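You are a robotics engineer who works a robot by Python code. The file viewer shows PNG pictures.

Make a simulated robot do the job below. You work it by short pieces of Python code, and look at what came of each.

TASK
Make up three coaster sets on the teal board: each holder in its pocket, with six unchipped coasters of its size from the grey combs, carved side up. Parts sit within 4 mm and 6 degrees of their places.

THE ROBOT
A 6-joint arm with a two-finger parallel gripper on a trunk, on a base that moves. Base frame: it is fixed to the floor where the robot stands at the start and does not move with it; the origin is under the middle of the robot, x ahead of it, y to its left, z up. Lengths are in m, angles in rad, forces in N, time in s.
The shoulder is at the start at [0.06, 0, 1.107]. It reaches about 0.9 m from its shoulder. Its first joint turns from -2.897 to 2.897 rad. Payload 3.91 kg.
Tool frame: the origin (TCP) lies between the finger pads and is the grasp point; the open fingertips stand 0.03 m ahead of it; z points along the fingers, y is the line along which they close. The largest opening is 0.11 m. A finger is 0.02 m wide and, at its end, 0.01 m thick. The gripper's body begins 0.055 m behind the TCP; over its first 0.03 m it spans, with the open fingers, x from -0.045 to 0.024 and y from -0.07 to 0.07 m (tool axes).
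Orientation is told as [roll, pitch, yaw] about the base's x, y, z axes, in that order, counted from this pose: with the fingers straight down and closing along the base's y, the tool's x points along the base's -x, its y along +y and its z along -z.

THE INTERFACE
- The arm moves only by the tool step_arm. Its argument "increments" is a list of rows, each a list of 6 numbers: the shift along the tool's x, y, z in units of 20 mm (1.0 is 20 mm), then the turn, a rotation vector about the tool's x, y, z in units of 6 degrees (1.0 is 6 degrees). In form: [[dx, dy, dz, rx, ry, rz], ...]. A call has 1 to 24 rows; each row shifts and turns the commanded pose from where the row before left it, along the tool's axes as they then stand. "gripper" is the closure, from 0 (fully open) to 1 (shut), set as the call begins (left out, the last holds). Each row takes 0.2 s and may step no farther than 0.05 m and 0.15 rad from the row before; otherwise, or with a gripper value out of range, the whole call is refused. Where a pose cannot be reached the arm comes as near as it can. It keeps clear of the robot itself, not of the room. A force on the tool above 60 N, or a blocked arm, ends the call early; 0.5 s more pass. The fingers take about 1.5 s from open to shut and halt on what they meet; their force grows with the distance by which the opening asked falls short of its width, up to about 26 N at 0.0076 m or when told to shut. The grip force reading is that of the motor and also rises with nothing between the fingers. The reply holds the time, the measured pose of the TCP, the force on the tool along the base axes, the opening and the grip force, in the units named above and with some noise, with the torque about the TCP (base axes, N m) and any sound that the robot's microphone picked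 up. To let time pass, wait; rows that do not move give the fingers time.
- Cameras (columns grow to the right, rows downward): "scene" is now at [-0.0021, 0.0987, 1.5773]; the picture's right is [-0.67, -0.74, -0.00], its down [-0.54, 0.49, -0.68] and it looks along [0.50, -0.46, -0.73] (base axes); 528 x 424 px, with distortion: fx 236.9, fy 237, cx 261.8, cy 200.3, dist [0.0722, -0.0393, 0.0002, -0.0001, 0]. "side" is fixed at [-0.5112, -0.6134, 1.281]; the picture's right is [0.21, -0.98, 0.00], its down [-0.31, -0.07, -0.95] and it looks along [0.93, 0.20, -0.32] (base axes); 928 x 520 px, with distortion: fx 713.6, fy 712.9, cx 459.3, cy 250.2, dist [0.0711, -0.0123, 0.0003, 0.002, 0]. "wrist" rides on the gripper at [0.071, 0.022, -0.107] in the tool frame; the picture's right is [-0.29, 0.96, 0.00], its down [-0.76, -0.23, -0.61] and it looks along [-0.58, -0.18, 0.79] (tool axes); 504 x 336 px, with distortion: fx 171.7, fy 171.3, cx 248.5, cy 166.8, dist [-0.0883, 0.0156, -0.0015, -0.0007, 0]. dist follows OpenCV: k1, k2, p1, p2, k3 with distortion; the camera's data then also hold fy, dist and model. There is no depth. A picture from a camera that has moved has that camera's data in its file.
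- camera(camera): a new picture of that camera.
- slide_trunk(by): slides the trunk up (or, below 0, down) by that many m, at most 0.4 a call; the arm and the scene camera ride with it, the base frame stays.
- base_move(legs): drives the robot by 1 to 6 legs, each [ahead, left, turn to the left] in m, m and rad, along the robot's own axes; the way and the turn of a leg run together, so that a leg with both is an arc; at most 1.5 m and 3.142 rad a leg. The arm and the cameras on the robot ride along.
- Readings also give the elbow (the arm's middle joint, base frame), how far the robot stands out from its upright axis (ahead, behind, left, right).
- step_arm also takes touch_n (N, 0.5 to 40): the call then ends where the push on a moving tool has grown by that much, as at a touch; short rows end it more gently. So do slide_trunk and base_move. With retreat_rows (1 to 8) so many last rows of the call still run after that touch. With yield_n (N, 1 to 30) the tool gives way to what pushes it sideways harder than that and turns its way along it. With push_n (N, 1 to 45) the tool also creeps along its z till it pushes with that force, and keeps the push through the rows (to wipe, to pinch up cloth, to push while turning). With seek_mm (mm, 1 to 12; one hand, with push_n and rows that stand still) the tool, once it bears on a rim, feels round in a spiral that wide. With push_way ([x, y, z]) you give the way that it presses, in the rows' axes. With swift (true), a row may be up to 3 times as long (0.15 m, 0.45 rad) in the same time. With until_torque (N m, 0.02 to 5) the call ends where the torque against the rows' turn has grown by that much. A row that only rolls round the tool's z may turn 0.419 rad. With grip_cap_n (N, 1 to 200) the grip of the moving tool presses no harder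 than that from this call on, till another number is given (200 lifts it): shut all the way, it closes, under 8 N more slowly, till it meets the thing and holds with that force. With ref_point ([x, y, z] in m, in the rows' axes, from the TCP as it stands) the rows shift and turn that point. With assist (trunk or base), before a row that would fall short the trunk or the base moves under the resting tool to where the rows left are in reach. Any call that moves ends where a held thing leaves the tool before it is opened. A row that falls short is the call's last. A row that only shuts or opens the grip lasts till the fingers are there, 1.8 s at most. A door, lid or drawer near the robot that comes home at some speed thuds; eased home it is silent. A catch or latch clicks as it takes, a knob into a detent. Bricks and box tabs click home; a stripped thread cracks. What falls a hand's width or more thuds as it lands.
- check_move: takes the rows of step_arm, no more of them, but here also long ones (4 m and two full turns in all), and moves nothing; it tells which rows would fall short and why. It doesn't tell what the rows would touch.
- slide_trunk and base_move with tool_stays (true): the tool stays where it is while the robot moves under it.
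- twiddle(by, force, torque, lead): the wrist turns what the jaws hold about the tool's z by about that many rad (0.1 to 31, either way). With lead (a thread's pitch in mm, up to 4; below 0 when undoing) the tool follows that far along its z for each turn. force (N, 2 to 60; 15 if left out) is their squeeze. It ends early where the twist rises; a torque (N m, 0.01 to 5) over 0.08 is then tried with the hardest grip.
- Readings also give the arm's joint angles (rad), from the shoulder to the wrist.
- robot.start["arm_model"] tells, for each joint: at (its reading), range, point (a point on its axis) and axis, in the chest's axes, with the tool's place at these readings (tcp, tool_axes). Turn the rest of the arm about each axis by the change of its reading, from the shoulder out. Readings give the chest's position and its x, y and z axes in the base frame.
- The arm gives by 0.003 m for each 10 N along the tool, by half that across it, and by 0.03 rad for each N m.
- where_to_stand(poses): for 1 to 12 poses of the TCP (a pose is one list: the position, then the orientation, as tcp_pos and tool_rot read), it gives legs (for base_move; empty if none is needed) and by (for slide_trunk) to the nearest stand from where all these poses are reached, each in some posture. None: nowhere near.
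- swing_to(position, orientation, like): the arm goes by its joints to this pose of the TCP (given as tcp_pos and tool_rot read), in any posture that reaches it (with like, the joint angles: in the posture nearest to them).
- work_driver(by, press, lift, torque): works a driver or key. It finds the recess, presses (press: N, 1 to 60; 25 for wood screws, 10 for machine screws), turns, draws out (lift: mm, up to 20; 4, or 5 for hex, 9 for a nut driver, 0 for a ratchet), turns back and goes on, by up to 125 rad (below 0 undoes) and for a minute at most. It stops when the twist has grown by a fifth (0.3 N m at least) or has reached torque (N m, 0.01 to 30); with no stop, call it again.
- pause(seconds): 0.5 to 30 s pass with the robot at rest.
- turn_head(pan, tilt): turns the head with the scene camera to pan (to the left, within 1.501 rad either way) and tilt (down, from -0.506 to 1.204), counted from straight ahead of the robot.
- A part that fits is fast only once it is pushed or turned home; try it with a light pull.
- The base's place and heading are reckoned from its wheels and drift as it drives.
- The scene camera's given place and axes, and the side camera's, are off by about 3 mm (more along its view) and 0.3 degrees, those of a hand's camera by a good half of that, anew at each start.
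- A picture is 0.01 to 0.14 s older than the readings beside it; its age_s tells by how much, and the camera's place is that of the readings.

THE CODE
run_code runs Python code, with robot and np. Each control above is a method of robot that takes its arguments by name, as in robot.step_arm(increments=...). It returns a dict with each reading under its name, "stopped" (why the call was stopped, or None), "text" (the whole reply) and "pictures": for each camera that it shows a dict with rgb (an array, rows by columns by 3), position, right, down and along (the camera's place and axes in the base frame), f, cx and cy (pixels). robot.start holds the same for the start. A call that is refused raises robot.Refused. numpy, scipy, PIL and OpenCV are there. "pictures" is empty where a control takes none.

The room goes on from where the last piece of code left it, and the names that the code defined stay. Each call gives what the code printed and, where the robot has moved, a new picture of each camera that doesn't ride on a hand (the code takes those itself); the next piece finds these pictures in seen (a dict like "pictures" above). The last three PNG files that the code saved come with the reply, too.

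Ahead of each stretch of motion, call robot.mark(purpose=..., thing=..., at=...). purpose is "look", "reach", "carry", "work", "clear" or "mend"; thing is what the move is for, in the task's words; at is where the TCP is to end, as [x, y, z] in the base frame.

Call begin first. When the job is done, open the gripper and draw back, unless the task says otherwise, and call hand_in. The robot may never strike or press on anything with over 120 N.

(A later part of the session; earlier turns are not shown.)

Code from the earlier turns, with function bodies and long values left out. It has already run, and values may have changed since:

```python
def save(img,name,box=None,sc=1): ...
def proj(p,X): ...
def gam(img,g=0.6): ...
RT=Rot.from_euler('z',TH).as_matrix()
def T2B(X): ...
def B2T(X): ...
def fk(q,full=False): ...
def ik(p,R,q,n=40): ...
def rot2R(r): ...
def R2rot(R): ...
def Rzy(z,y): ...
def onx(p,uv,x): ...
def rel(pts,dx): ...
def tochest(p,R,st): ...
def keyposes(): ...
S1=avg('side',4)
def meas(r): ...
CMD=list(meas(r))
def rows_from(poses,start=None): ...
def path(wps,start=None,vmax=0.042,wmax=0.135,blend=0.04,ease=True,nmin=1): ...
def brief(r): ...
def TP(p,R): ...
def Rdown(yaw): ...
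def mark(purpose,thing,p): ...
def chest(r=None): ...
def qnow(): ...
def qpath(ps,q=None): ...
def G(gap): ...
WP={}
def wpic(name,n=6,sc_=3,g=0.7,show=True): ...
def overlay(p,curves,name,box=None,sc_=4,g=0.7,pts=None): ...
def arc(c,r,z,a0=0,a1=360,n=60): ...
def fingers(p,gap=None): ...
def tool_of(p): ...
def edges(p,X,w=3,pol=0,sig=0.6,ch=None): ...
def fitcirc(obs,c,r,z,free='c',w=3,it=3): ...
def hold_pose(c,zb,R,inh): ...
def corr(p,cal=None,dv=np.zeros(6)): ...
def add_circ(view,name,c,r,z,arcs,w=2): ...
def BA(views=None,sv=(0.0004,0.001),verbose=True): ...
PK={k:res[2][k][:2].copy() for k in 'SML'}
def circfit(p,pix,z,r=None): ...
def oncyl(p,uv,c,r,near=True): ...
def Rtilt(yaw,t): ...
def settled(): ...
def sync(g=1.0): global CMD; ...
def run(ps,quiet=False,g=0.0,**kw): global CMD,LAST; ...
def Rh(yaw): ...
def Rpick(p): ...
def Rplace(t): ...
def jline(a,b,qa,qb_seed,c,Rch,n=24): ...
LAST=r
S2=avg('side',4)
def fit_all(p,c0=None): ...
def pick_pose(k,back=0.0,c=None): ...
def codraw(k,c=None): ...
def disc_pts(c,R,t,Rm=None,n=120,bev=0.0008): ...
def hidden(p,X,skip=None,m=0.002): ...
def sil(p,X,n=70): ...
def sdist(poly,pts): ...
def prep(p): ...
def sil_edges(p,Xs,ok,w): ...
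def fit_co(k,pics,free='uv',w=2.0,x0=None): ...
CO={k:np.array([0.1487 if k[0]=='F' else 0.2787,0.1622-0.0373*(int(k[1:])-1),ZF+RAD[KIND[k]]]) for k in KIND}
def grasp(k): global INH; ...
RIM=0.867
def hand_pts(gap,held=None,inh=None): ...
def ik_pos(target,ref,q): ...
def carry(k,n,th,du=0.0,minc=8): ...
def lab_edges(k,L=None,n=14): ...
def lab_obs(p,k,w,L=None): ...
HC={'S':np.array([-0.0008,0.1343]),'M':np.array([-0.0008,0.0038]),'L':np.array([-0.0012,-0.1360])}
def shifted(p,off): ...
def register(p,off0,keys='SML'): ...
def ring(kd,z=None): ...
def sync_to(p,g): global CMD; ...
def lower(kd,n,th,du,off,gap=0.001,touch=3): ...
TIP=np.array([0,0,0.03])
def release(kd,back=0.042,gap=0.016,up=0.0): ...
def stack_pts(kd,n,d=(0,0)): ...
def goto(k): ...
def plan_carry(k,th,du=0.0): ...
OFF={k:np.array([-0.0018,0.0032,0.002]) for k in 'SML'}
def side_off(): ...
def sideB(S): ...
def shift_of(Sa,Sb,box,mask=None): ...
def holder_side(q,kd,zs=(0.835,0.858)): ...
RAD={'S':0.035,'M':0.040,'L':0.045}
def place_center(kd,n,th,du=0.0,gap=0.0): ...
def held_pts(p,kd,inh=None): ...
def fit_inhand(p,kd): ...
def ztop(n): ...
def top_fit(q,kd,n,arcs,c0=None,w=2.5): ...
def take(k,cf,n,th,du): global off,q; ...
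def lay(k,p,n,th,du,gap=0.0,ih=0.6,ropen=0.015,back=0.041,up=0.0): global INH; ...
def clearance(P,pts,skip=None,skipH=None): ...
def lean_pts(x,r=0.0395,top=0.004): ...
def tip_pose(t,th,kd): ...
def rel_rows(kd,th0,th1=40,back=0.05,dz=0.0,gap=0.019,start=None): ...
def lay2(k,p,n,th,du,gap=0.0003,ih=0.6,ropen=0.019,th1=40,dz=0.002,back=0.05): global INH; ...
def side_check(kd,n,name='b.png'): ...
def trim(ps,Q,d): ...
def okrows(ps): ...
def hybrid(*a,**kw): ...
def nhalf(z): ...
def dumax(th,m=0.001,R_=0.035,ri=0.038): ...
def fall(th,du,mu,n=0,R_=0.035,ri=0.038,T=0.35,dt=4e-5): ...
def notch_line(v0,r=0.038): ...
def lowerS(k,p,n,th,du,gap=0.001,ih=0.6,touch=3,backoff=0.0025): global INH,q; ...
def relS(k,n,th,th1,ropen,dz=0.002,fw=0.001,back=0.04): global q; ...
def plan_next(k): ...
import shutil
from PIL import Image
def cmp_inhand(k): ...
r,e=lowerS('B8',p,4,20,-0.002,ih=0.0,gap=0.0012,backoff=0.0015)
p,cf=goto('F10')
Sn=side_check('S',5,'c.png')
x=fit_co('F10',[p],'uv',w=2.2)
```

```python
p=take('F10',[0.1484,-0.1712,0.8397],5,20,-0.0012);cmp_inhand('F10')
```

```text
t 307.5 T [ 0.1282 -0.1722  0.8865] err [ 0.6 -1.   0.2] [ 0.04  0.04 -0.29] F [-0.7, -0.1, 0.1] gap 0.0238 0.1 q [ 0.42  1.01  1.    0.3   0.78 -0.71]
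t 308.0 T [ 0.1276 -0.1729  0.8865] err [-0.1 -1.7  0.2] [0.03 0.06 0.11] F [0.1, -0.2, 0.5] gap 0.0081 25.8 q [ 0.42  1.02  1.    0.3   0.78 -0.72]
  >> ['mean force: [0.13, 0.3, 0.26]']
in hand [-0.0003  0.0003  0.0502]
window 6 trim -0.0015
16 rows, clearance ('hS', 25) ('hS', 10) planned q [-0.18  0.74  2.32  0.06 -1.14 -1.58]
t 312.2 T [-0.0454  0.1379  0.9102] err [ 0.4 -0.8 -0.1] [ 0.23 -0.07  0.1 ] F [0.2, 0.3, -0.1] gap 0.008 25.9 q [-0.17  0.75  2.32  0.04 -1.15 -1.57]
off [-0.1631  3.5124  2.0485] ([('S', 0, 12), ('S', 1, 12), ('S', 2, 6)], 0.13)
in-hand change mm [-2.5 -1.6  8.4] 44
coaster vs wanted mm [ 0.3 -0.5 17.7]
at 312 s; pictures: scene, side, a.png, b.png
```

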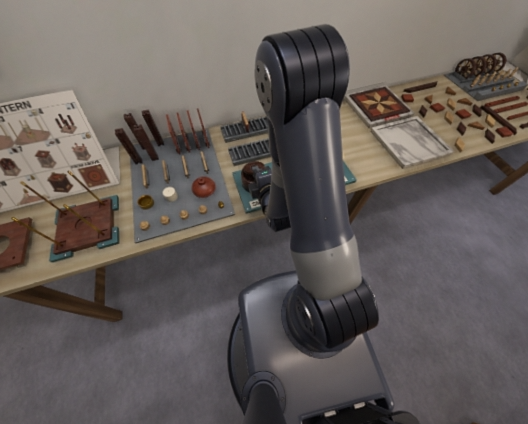

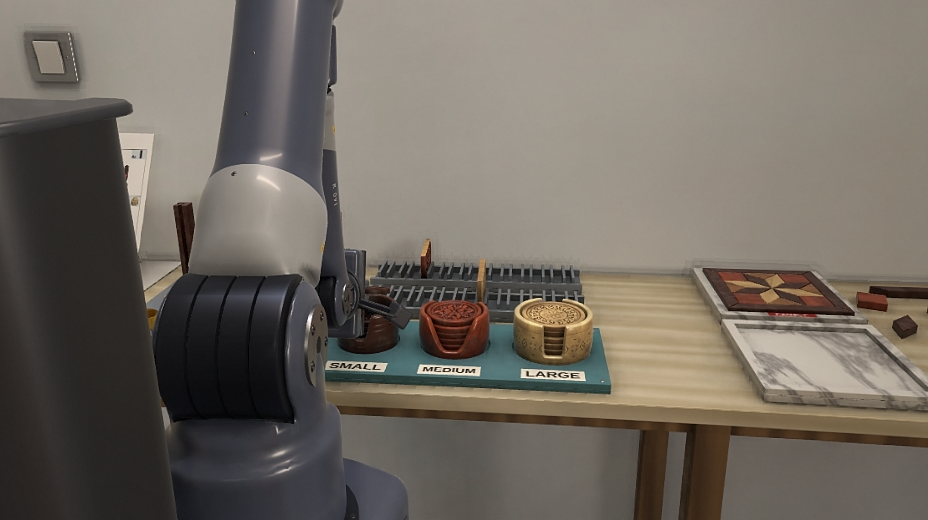

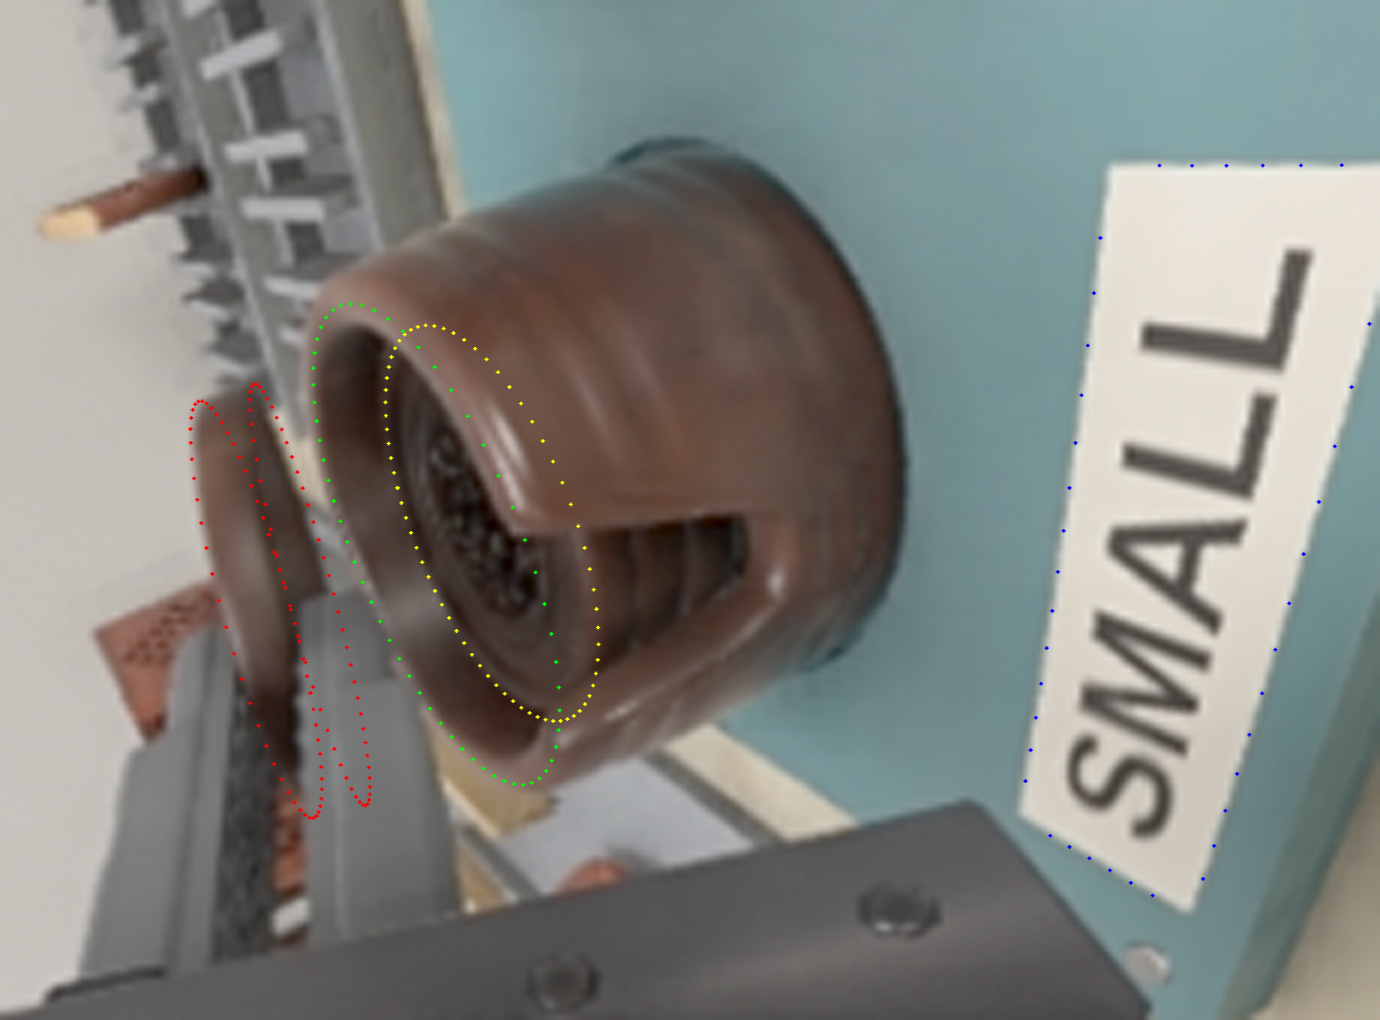

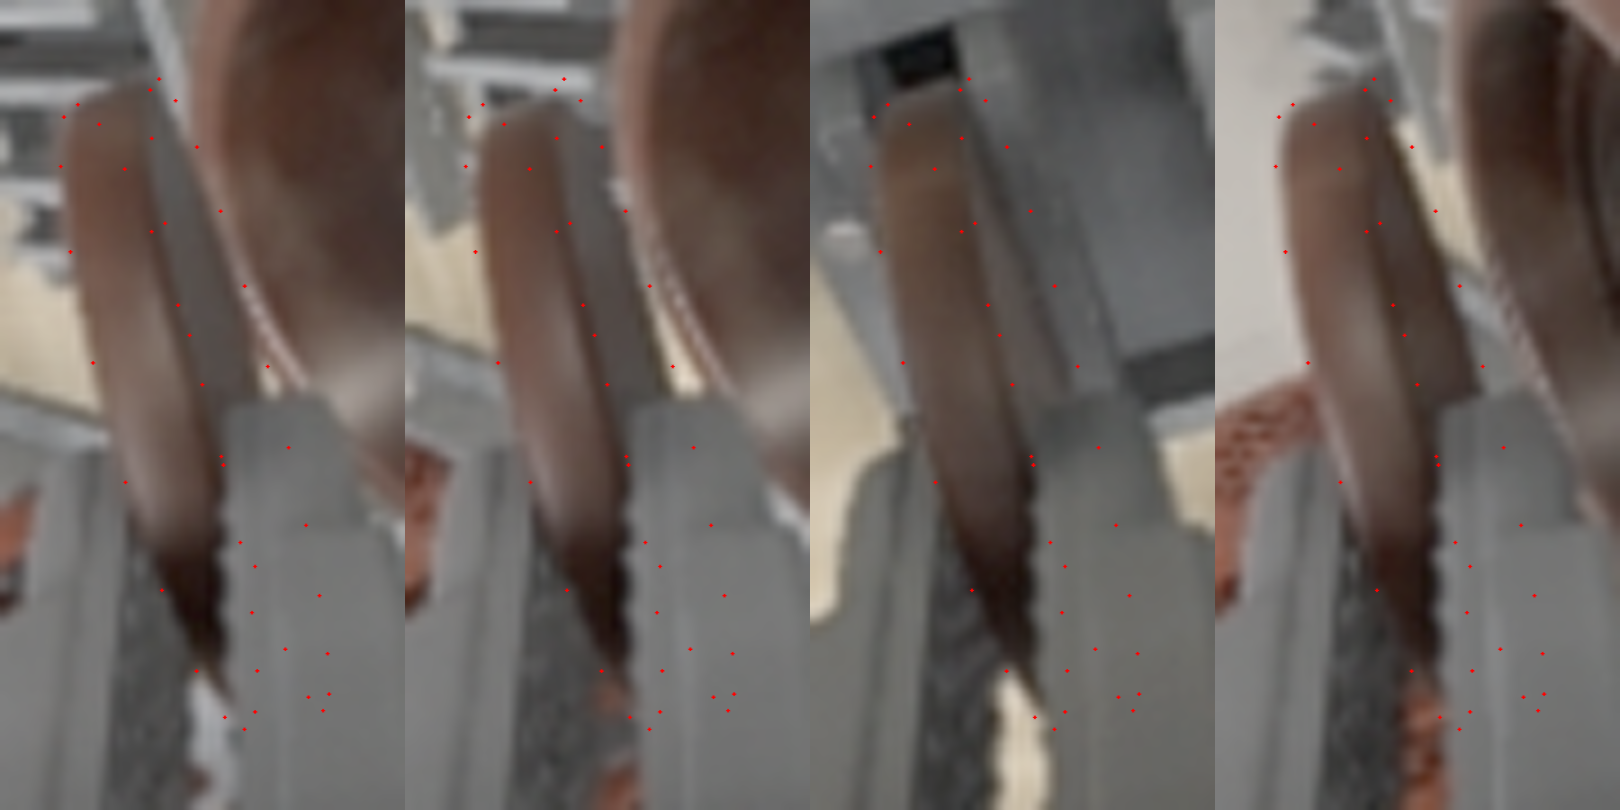

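```python
INH=np.array([-0.0008,0,0.0509])
r,e=lowerS('F10',p,5,20,-0.0014,ih=0.0,gap=0.001,backoff=0.001)
assert not r['stopped'] and e[2]<3.5
shutil.copy('c.png','b.png')
relS('F10',5,20,41,0.017,fw=0.0,dz=0.001)
```

```text
t 313.6 T [-0.0461  0.1385  0.8924] err [ 0.4  0.1 -0.2] [ 0.15 -0.03  0.03] F [0.4, 0.6, -0.3] gap 0.008 26.3 q [-0.17  0.82  2.31  0.04 -1.22 -1.57]
at release, vs wanted mm [-0.1 -0.4  0.9] off [-0.9  4.6  2.9] ([('S', 0, 8), ('S', 1, 11), ('S', 2, 6)], 0.13) INH [-0.0008  0.      0.0509]
finger at wall [-0.037   0.1238  0.8724] [-0.037   0.1438  0.8725] notch [0.1192 0.1508]
t 314.2 T [-0.0462  0.1389  0.8924] err [ 0.3  0.5 -0.2] [0.12 0.02 0.03] F [0.6, 0.5, 0.1] gap 0.0173 0.6 q [-0.17  0.82  2.31  0.04 -1.22 -1.57]
  >> ['mean force: [0.01, 0.13, -0.04]']
t 315.9 T [-0.0701  0.1377  0.9237] err [ 1.  -0.7  0.5] [ 0.06 -0.13  0.02] F [-0.4, 0.2, -0.7] gap 0.0169 0.0 q [-0.17  0.41  2.3   0.08 -0.42 -1.61]
at 316 s; pictures: scene, side, b.png, c.png
```

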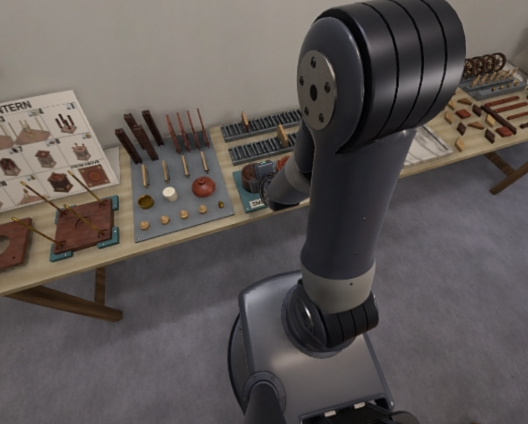

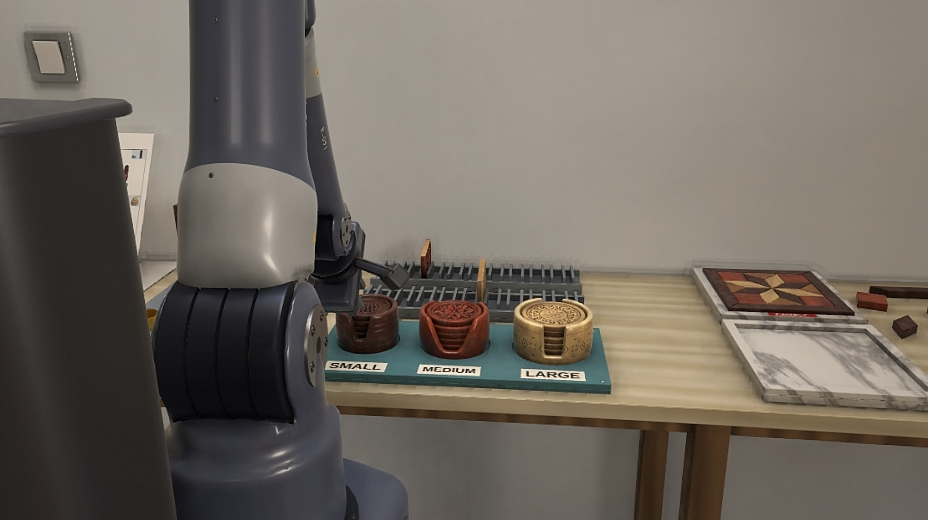

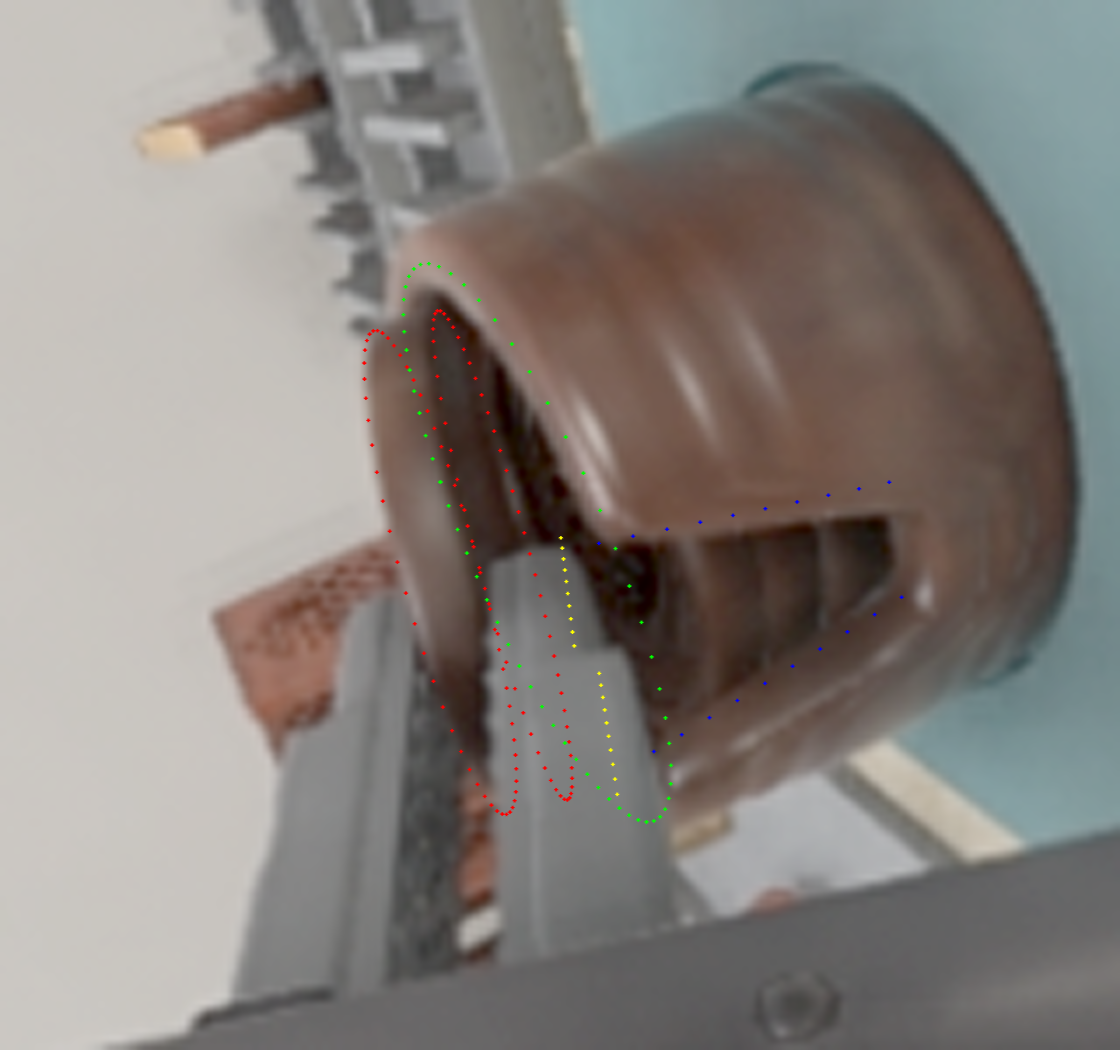

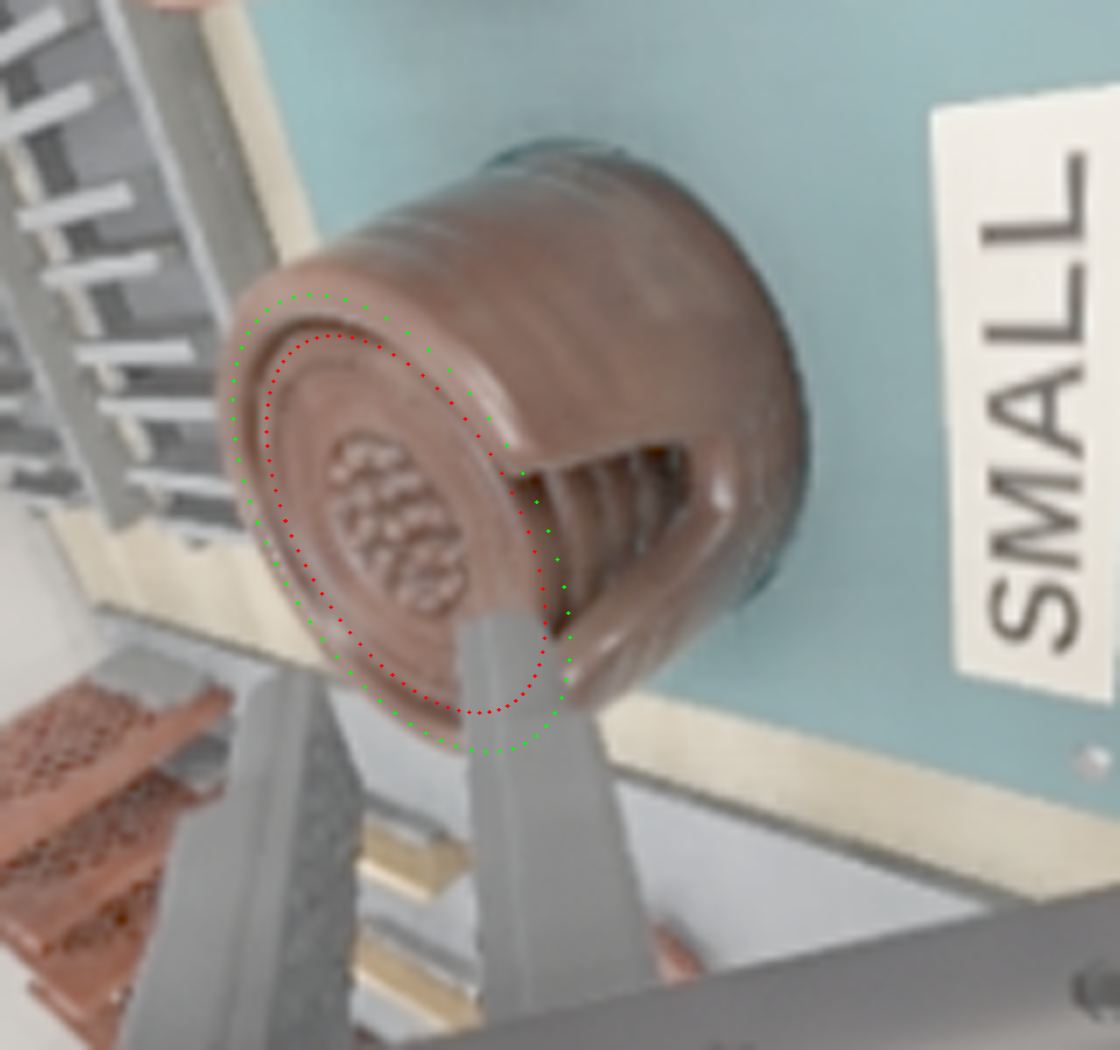

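```python
SM0=side_check('M',6,'a.png')
pw=corr(wpic('Mlook0',n=6,show=False));o2,q,info=register(pw,OFF['S'],'SM');print(o2,info)
overlay(q,[T2B(arc(PK['M'],RAD['M']-.0005,ztop(6)-.0006,n=70))]+[T2B(arc(PK['M'],RAD['M']-.0005,ztop(m)-.0006,160,200,n=9)) for m in range(1,6)],'b.png',(150,0,400,110),5,g=0.55)
save(gam(SM0['rgb'],0.55),'c.png',(330,280,600,375),5.5)
```

```text
[-0.0004  0.0043  0.001 ] ([('S', 0, 14), ('S', 1, 14), ('S', 2, 6), ('S', 3, 6)], 0.12)
at 316 s; pictures: a.png, b.png, c.png
```

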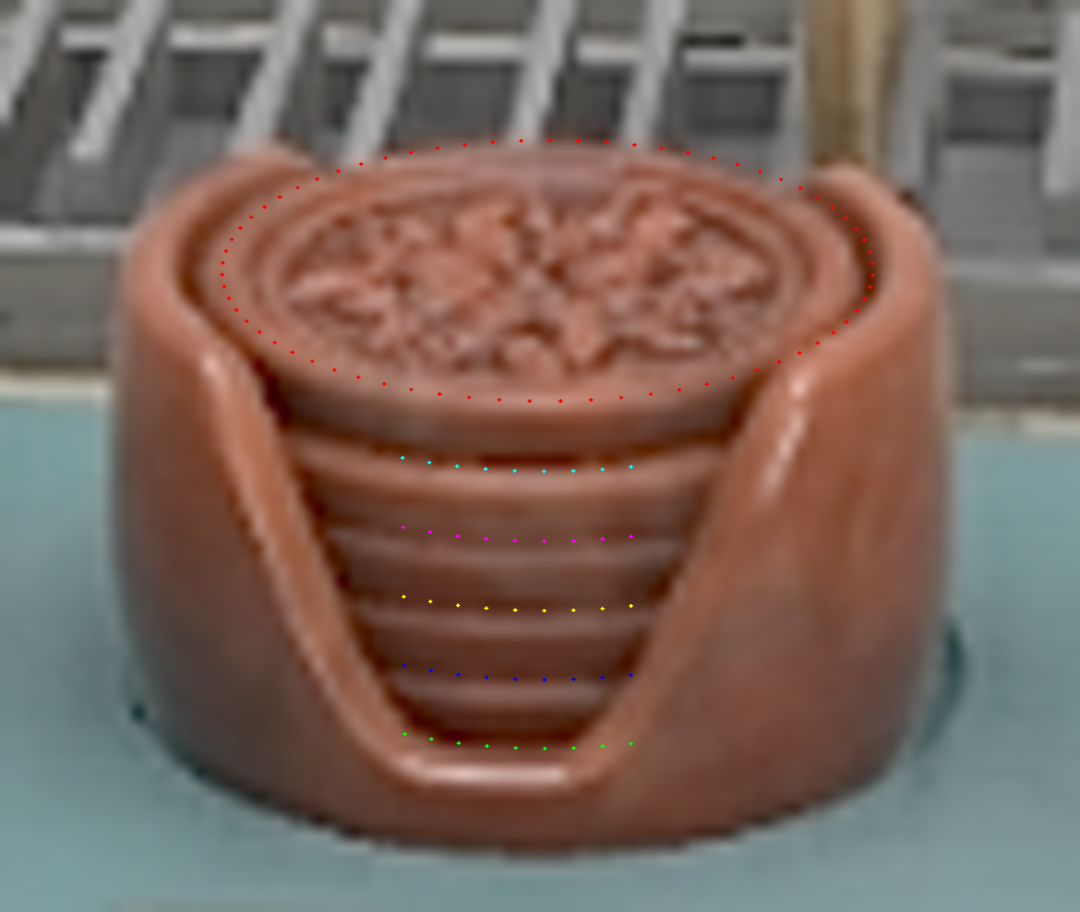

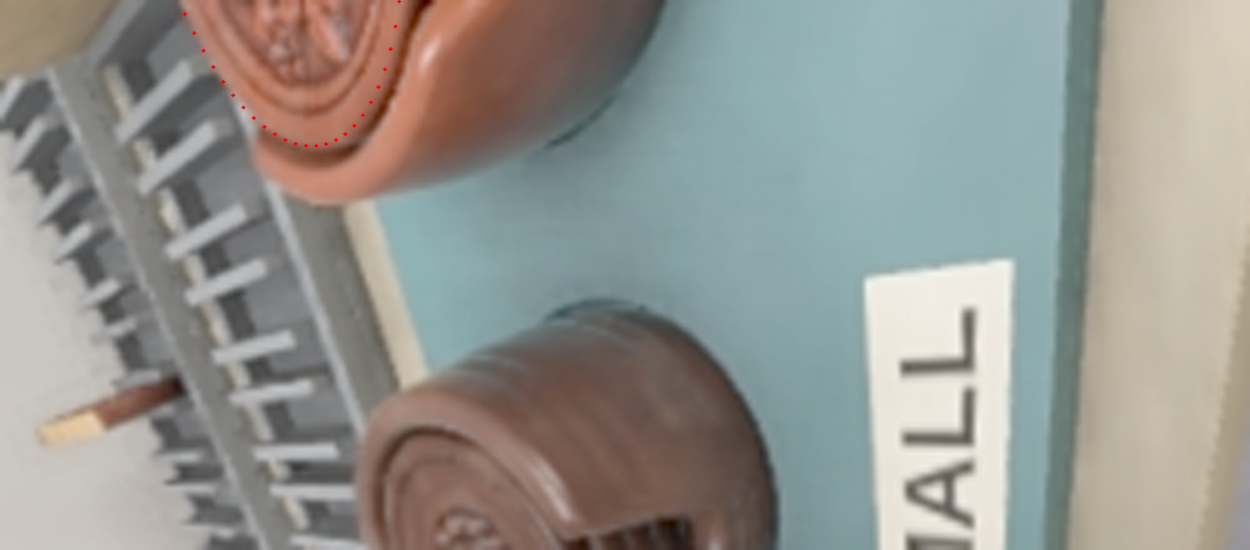

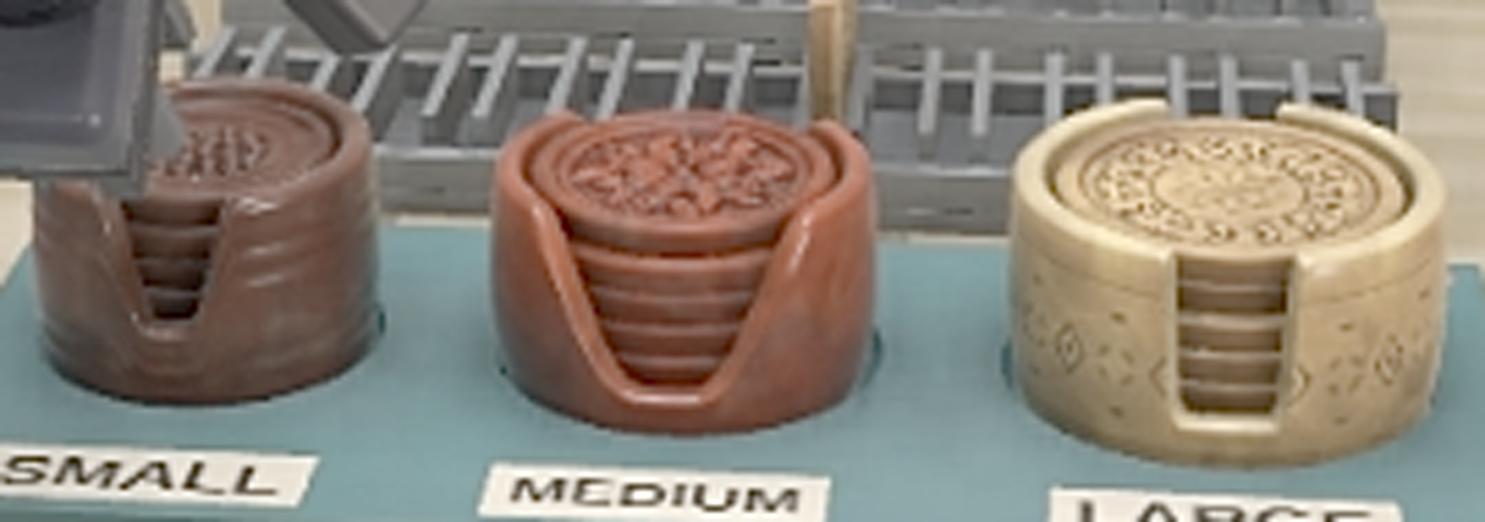

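```python
print(list(WP.keys()))
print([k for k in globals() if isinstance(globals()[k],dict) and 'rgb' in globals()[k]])
```

```text
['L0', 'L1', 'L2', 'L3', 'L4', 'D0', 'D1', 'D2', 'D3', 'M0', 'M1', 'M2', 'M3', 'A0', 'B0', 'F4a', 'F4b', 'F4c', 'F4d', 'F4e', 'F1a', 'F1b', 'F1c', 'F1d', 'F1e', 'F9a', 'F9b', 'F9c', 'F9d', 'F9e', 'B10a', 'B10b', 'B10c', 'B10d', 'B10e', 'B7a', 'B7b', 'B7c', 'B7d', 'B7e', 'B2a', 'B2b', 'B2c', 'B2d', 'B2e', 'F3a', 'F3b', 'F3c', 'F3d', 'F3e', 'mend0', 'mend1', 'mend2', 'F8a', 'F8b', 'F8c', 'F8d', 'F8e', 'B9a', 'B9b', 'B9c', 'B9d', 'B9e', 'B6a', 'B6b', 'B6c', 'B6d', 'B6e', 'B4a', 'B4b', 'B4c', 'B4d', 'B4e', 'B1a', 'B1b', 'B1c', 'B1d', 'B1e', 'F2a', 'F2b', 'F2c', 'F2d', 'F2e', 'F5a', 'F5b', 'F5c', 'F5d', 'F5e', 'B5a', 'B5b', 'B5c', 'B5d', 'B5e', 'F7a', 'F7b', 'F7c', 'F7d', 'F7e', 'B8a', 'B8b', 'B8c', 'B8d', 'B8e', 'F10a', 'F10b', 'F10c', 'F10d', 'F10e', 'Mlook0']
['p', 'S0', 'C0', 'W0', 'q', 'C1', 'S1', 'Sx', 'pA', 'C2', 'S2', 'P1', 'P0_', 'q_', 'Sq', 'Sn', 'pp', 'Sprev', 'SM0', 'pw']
at 316 s; pictures: none, as the robot has not moved
```

```python
ims=[]
for nm in ('F4e','F1c'):
    pp=corr(WP[nm]);o2,qq,info=register(pp,OFF['M'],'M');c=proj(qq,T2B([*PK['M'],0.83])).astype(int)
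    overlay(qq,[T2B(arc(PK['M'],0.0395,ztop(1)-.0006,n=70)),T2B(arc(PK['M']+[-0.003,0],0.0395,ztop(1)-.0006,n=70)),T2B(arc(PK['M'],0.0465,RIM-.0005,50,130,n=20)),T2B(arc(PK['M'],0.0465,RIM-.0005,230,310,n=20))],'a.png',(c[0]-55,c[1]-60,c[0]+45,c[1]+60),8,g=0.5);ims.append(np.array(Image.open('a.png')))
Image.fromarray(np.concatenate(ims,1)).save('a.png')
ims=[]
for S in (S1,S2):
    c=proj(SM0,T2B([*PK['M'],0.838]));x0,y0=int(c[0]-45),int(c[1]-38);SS=dict(SM0);SS['rgb']=S['rgb']
    overlay(SS,[T2B(arc(PK['M'],0.0395,ztop(1)-.0006,n=70))],'b.png',(x0,y0,x0+90,y0+76),9,g=0.6);ims.append(np.array(Image.open('b.png')))
Image.fromarray(np.concatenate(ims,1)).save('b.png')
```

```text
at 316 s; pictures: a.png, b.png
```

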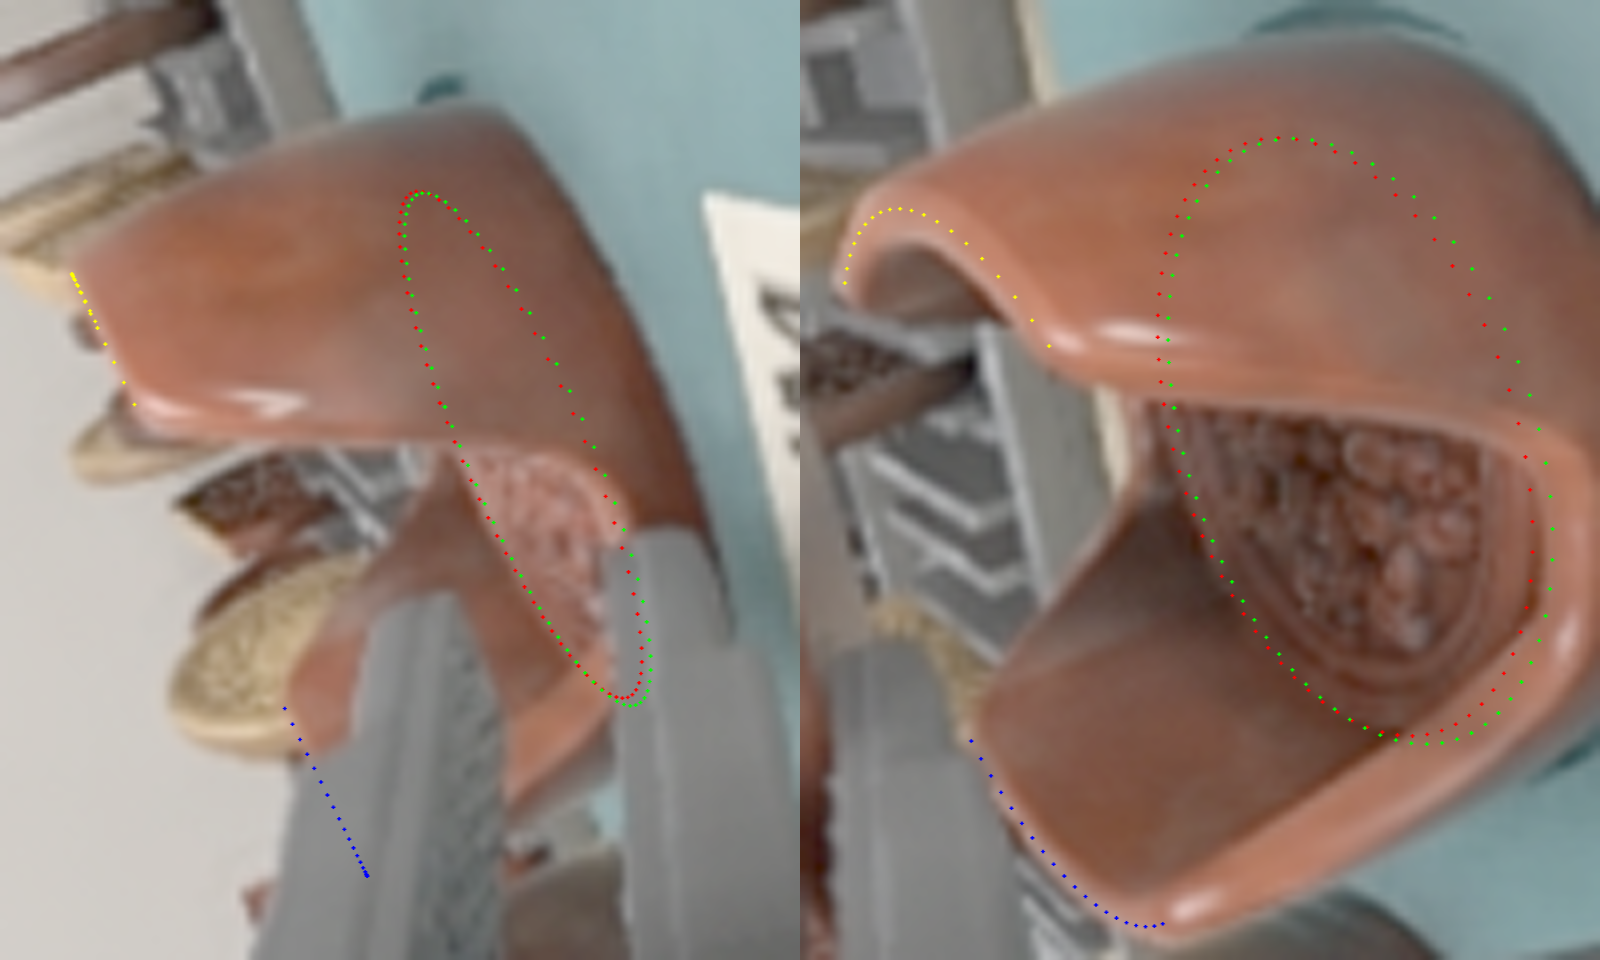

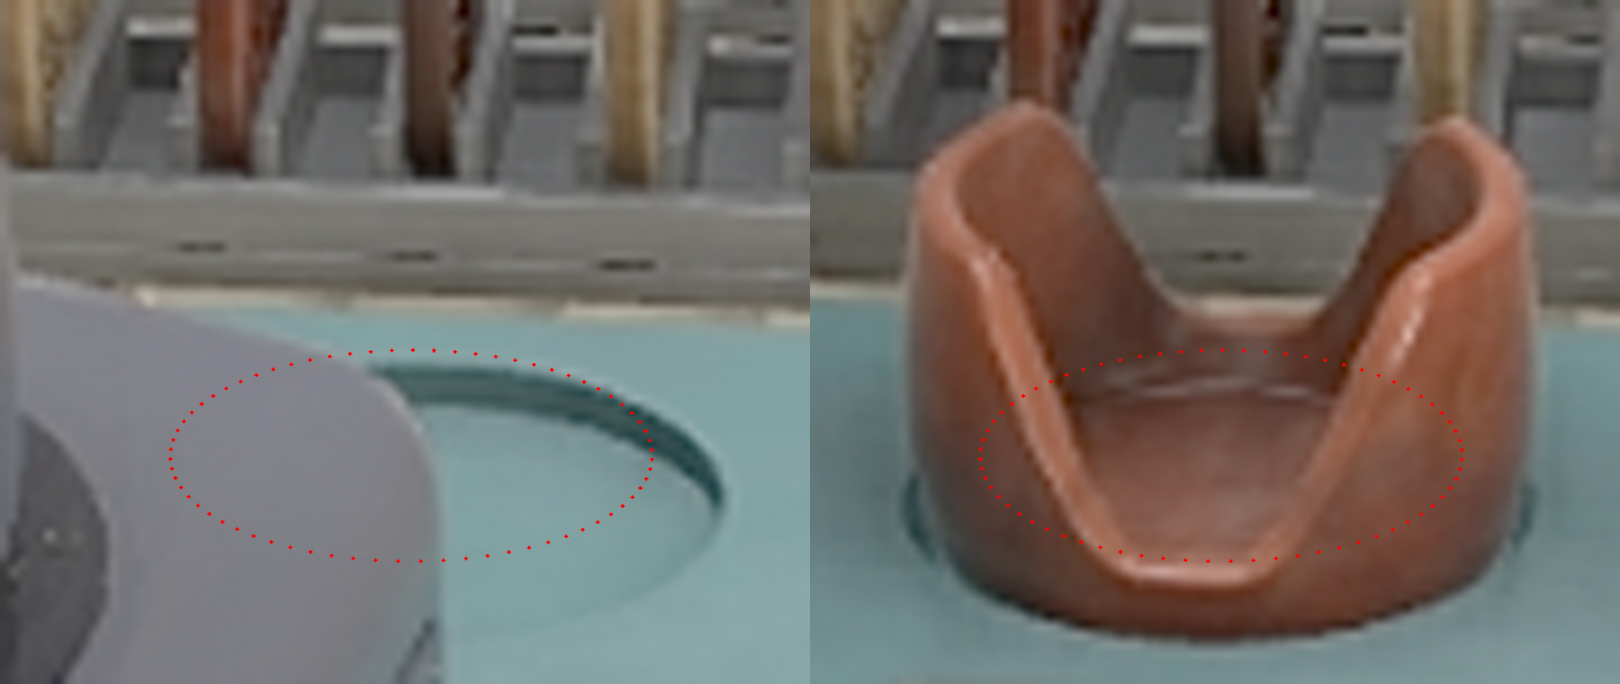

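```python
HC['M']=np.array([-0.002,0.0058]);RV=RT@Rplace(90)
t0=B2T(CMD[0]+CMD[1]@TIP);t4=np.r_[PK['M'][0],0.0055,0.885]+OFF['M']
way=[(0,t0),(0.2,t0+[0.0,-0.02,0.016]),(0.78,t4+[-0.003,0.004,0.03]),(1,t4)]
psM,Q=hybrid([(s,T2B(x)) for s,x in way],TIP,CMD[1],RV,qnow(),[0.15,0.5,1.7,0.0,0.7,-1.7],0.0,0.85,sig=0.03,first=0.6)
print(np.round(qpath(psM),2));print([clearance(P,hand_pts(0.11)) for P in psM]);print(okrows(psM))
print(RT.T@RV)
```

```text
window 14 trim 0.0015
[[-0.13  0.34  2.25  0.07 -0.23 -1.64  0.  ]
 [-0.07  0.31  2.15  0.1   0.04 -1.72  0.  ]
 [-0.01  0.34  2.02  0.05  0.26 -1.72  0.  ]
 [ 0.04  0.39  1.88  0.04  0.47 -1.74  0.  ]
 [ 0.08  0.47  1.74  0.02  0.68 -1.77  0.  ]
 [ 0.12  0.55  1.58  0.01  0.88 -1.8   0.  ]
 [ 0.13  0.64  1.47  0.    1.03 -1.82  0.  ]
 [ 0.13  0.68  1.47  0.    0.99 -1.82  0.  ]]
[('hS', 42), ('hS', 47), ('hS', 52), ('hM', 47), ('hM', 42), ('hM', 44), ('hM', 37), ('hM', 21)]
True
[[ 0. -1.  0.]
 [-1.  0. -0.]
 [ 0.  0. -1.]]
at 316 s; pictures: scene, side
```

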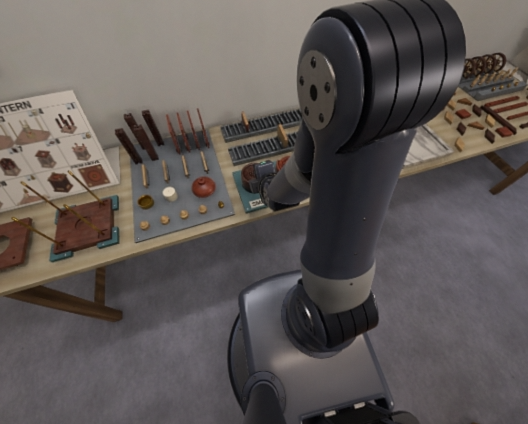

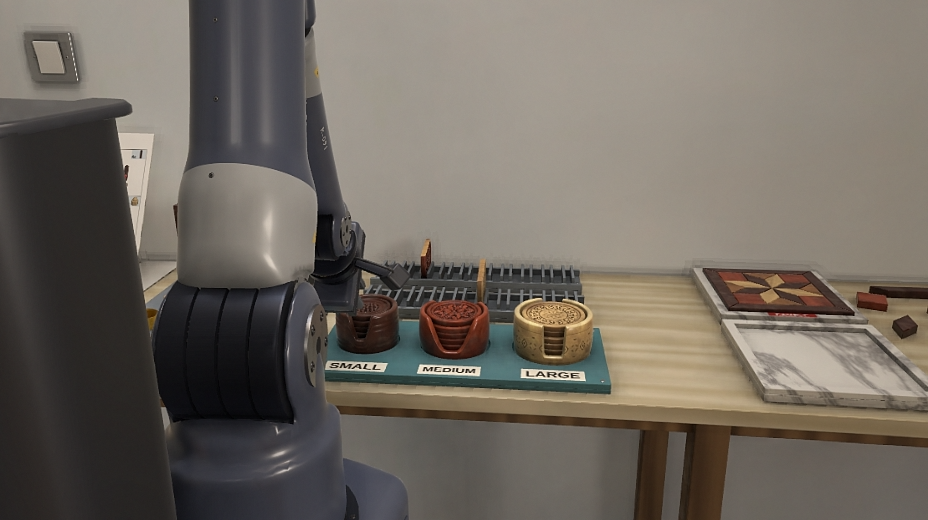

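```python
mark('mend','medium holder and its coasters',psM[-1][0])
r=run(psM,gripper=0.0)
p=corr(wpic('sq0',n=6,show=False));offV,q,info=register(p,OFF['M'],'SML');print(offV*1000,info)
print('tip in board frame',B2T(q['tool'][0]+q['tool'][1]@TIP),'axes',np.round(RT.T@q['tool'][1],3))
def fing(q,gap):
    pt,R=q['tool'];return np.array([[x,s*gap/2,z] for s in (1,-1) for x in (-.01,.01) for z in np.linspace(0.03,-0.03,7)])@R.T+pt
def rimM(c): return T2B(np.r_[arc(c,0.0465,RIM-.0005,50,130,n=20),arc(c,0.0465,RIM-.0005,230,310,n=20)])
overlay(q,[T2B(arc(PK['M'],0.0395,ztop(6)-.0006,n=70)),rimM(PK['M']),T2B(np.concatenate(lab_edges('M')+lab_edges('S'))),fing(q,LAST['finger_gap'])],'a.png',(130,20,400,220),5,g=0.6)
Sn=side_check('M',6,'b.png')
```

```text
t 318.0 T [-0.0011  0.009   0.9172] err [ 0.5 -0.7  0.2] [-0.18  0.05 -0.2 ] F [0.8, 1.3, 0.8] gap 0.1101 0.1 q [ 0.13  0.68  1.47 -0.    0.99 -1.82]
[-3.1501  3.6048  0.5378] ([('S', 1, 3), ('S', 2, 2), ('M', 0, 12), ('M', 1, 10), ('M', 2, 6)], 0.11)
tip in board frame [-0.0004  0.0059  0.886 ] axes [[ 0.    -1.    -0.001]
 [-1.    -0.    -0.   ]
 [-0.     0.001 -1.   ]]
at 318 s; pictures: scene, side, a.png, b.png
```

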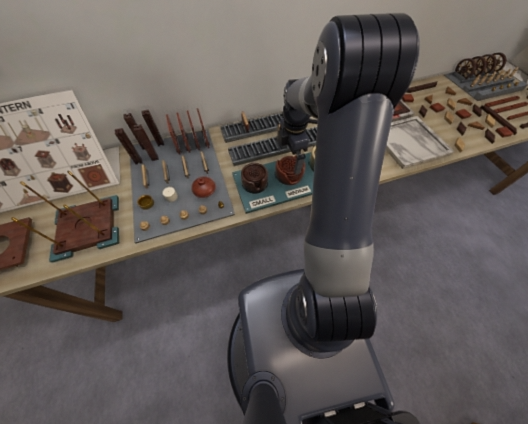

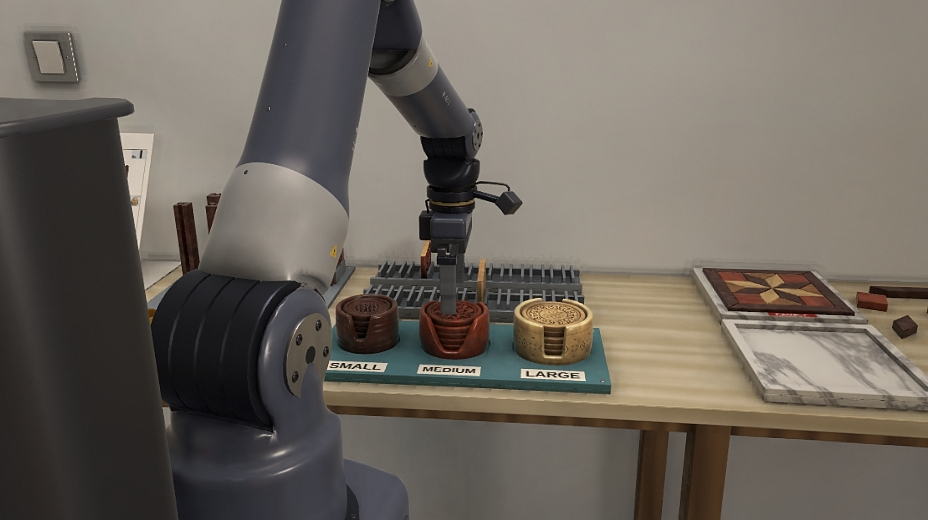

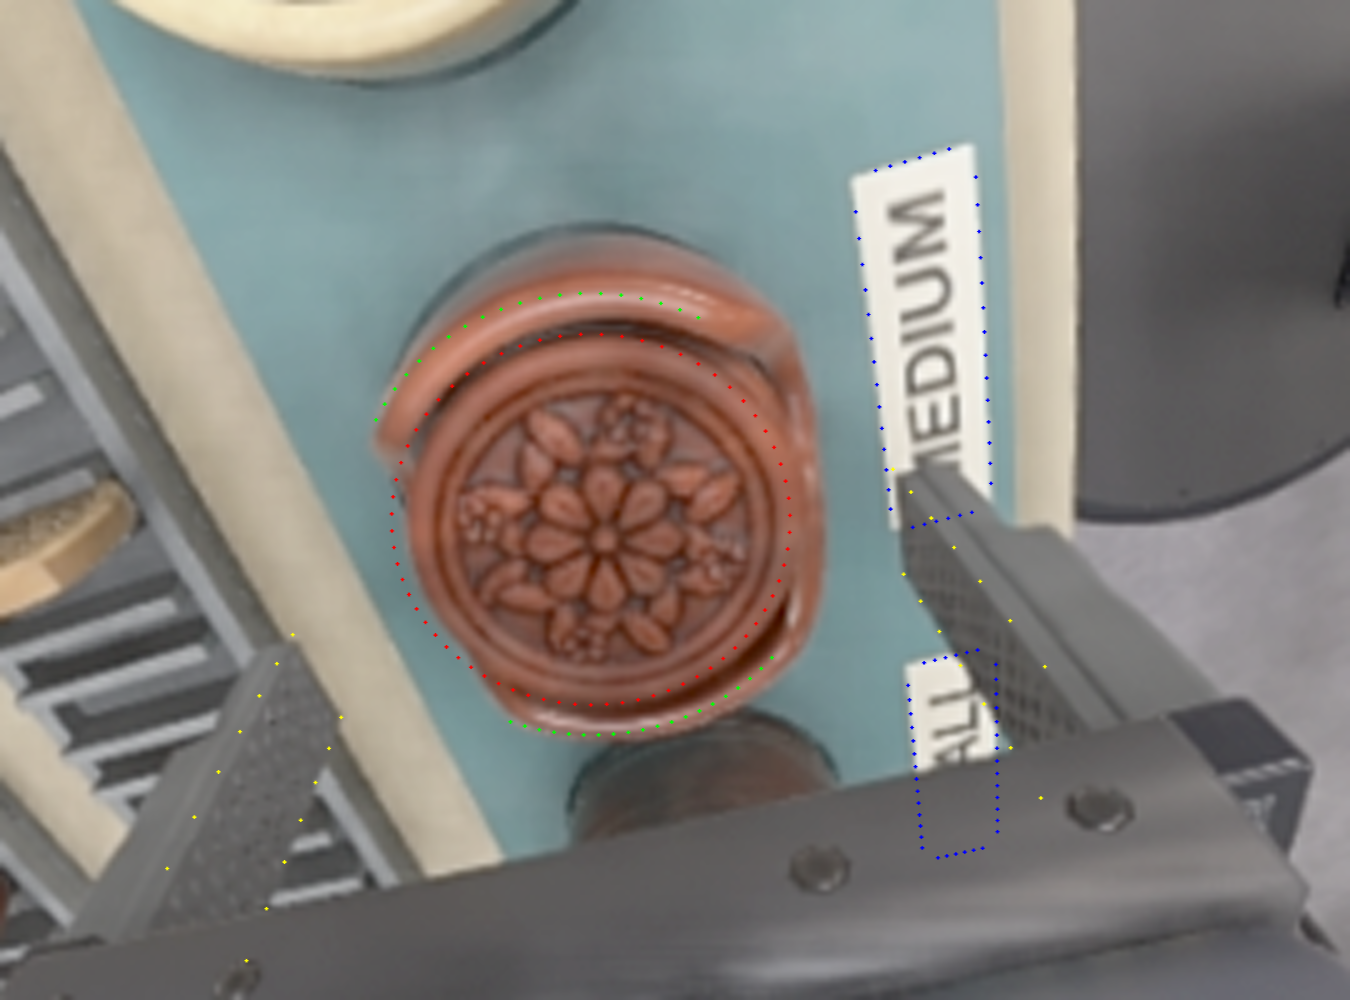

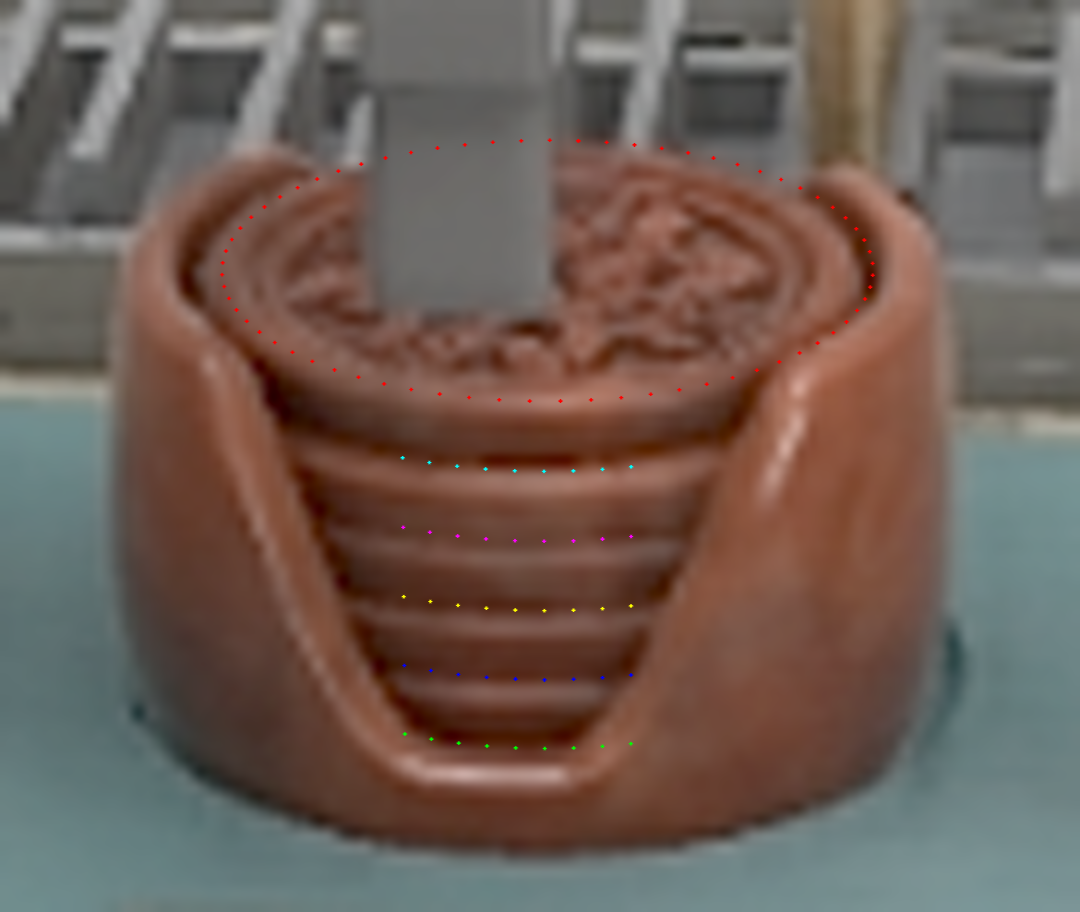

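```python
c=proj(Sn,T2B([*PK['M'],0.838]));x0,y0=int(c[0]-45),int(c[1]-38)
def v_at(S,x,u,z):
    from scipy.optimize import brentq
    return brentq(lambda v:proj(S,T2B([u,v,z]))[0]-x,-0.1,0.1)
px=lambda X,s:x0+(X+0.5)/s-0.5
print('finger edges v',v_at(Sn,px(378,12),-0.0655,0.89),v_at(Sn,px(551,12),-0.0555,0.89))
print('front notch bottom v (now)',v_at(Sn,px(497,12),-0.047,0.821),' at z .84',v_at(Sn,px(505,12),-0.042,0.84))
print('front notch (empty, before slide)',v_at(Sn,px(1200-810,9),-0.047,0.821),'back',v_at(Sn,px(1250-810,9),0.045,0.821))
tip=B2T(q['tool'][0]+q['tool'][1]@TIP)
X=T2B(np.array([[tip[0]-0.065,tip[1]+s*0.01,tip[2]+z] for s in (1,-1) for z in np.linspace(0,0.027,6)]))
overlay(Sn,[X],'b.png',(x0,y0-20,x0+90,y0+56),12,g=0.6)
x,res,n=fitcirc([(q,230,310,0)],HC['M'],0.0500,0.864,w=2);print(x,res,n)
print(top_fit(q,'M',6,[(0,360)],c0=[-0.0035,0.005])[::2])
```

```text
finger edges v 0.016922912452662947 -0.0018252039391369222
front notch bottom v (now) 0.005547624617115475  at z .84 0.005044046971296455
front notch (empty, before slide) 0.00280245934893959 back 0.00356104907746483
[-0.0041  0.0067  0.05    0.864 ] 0.06 25
(array([-0.0037,  0.0058]), 0.27)
at 318 s; pictures: b.png
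```

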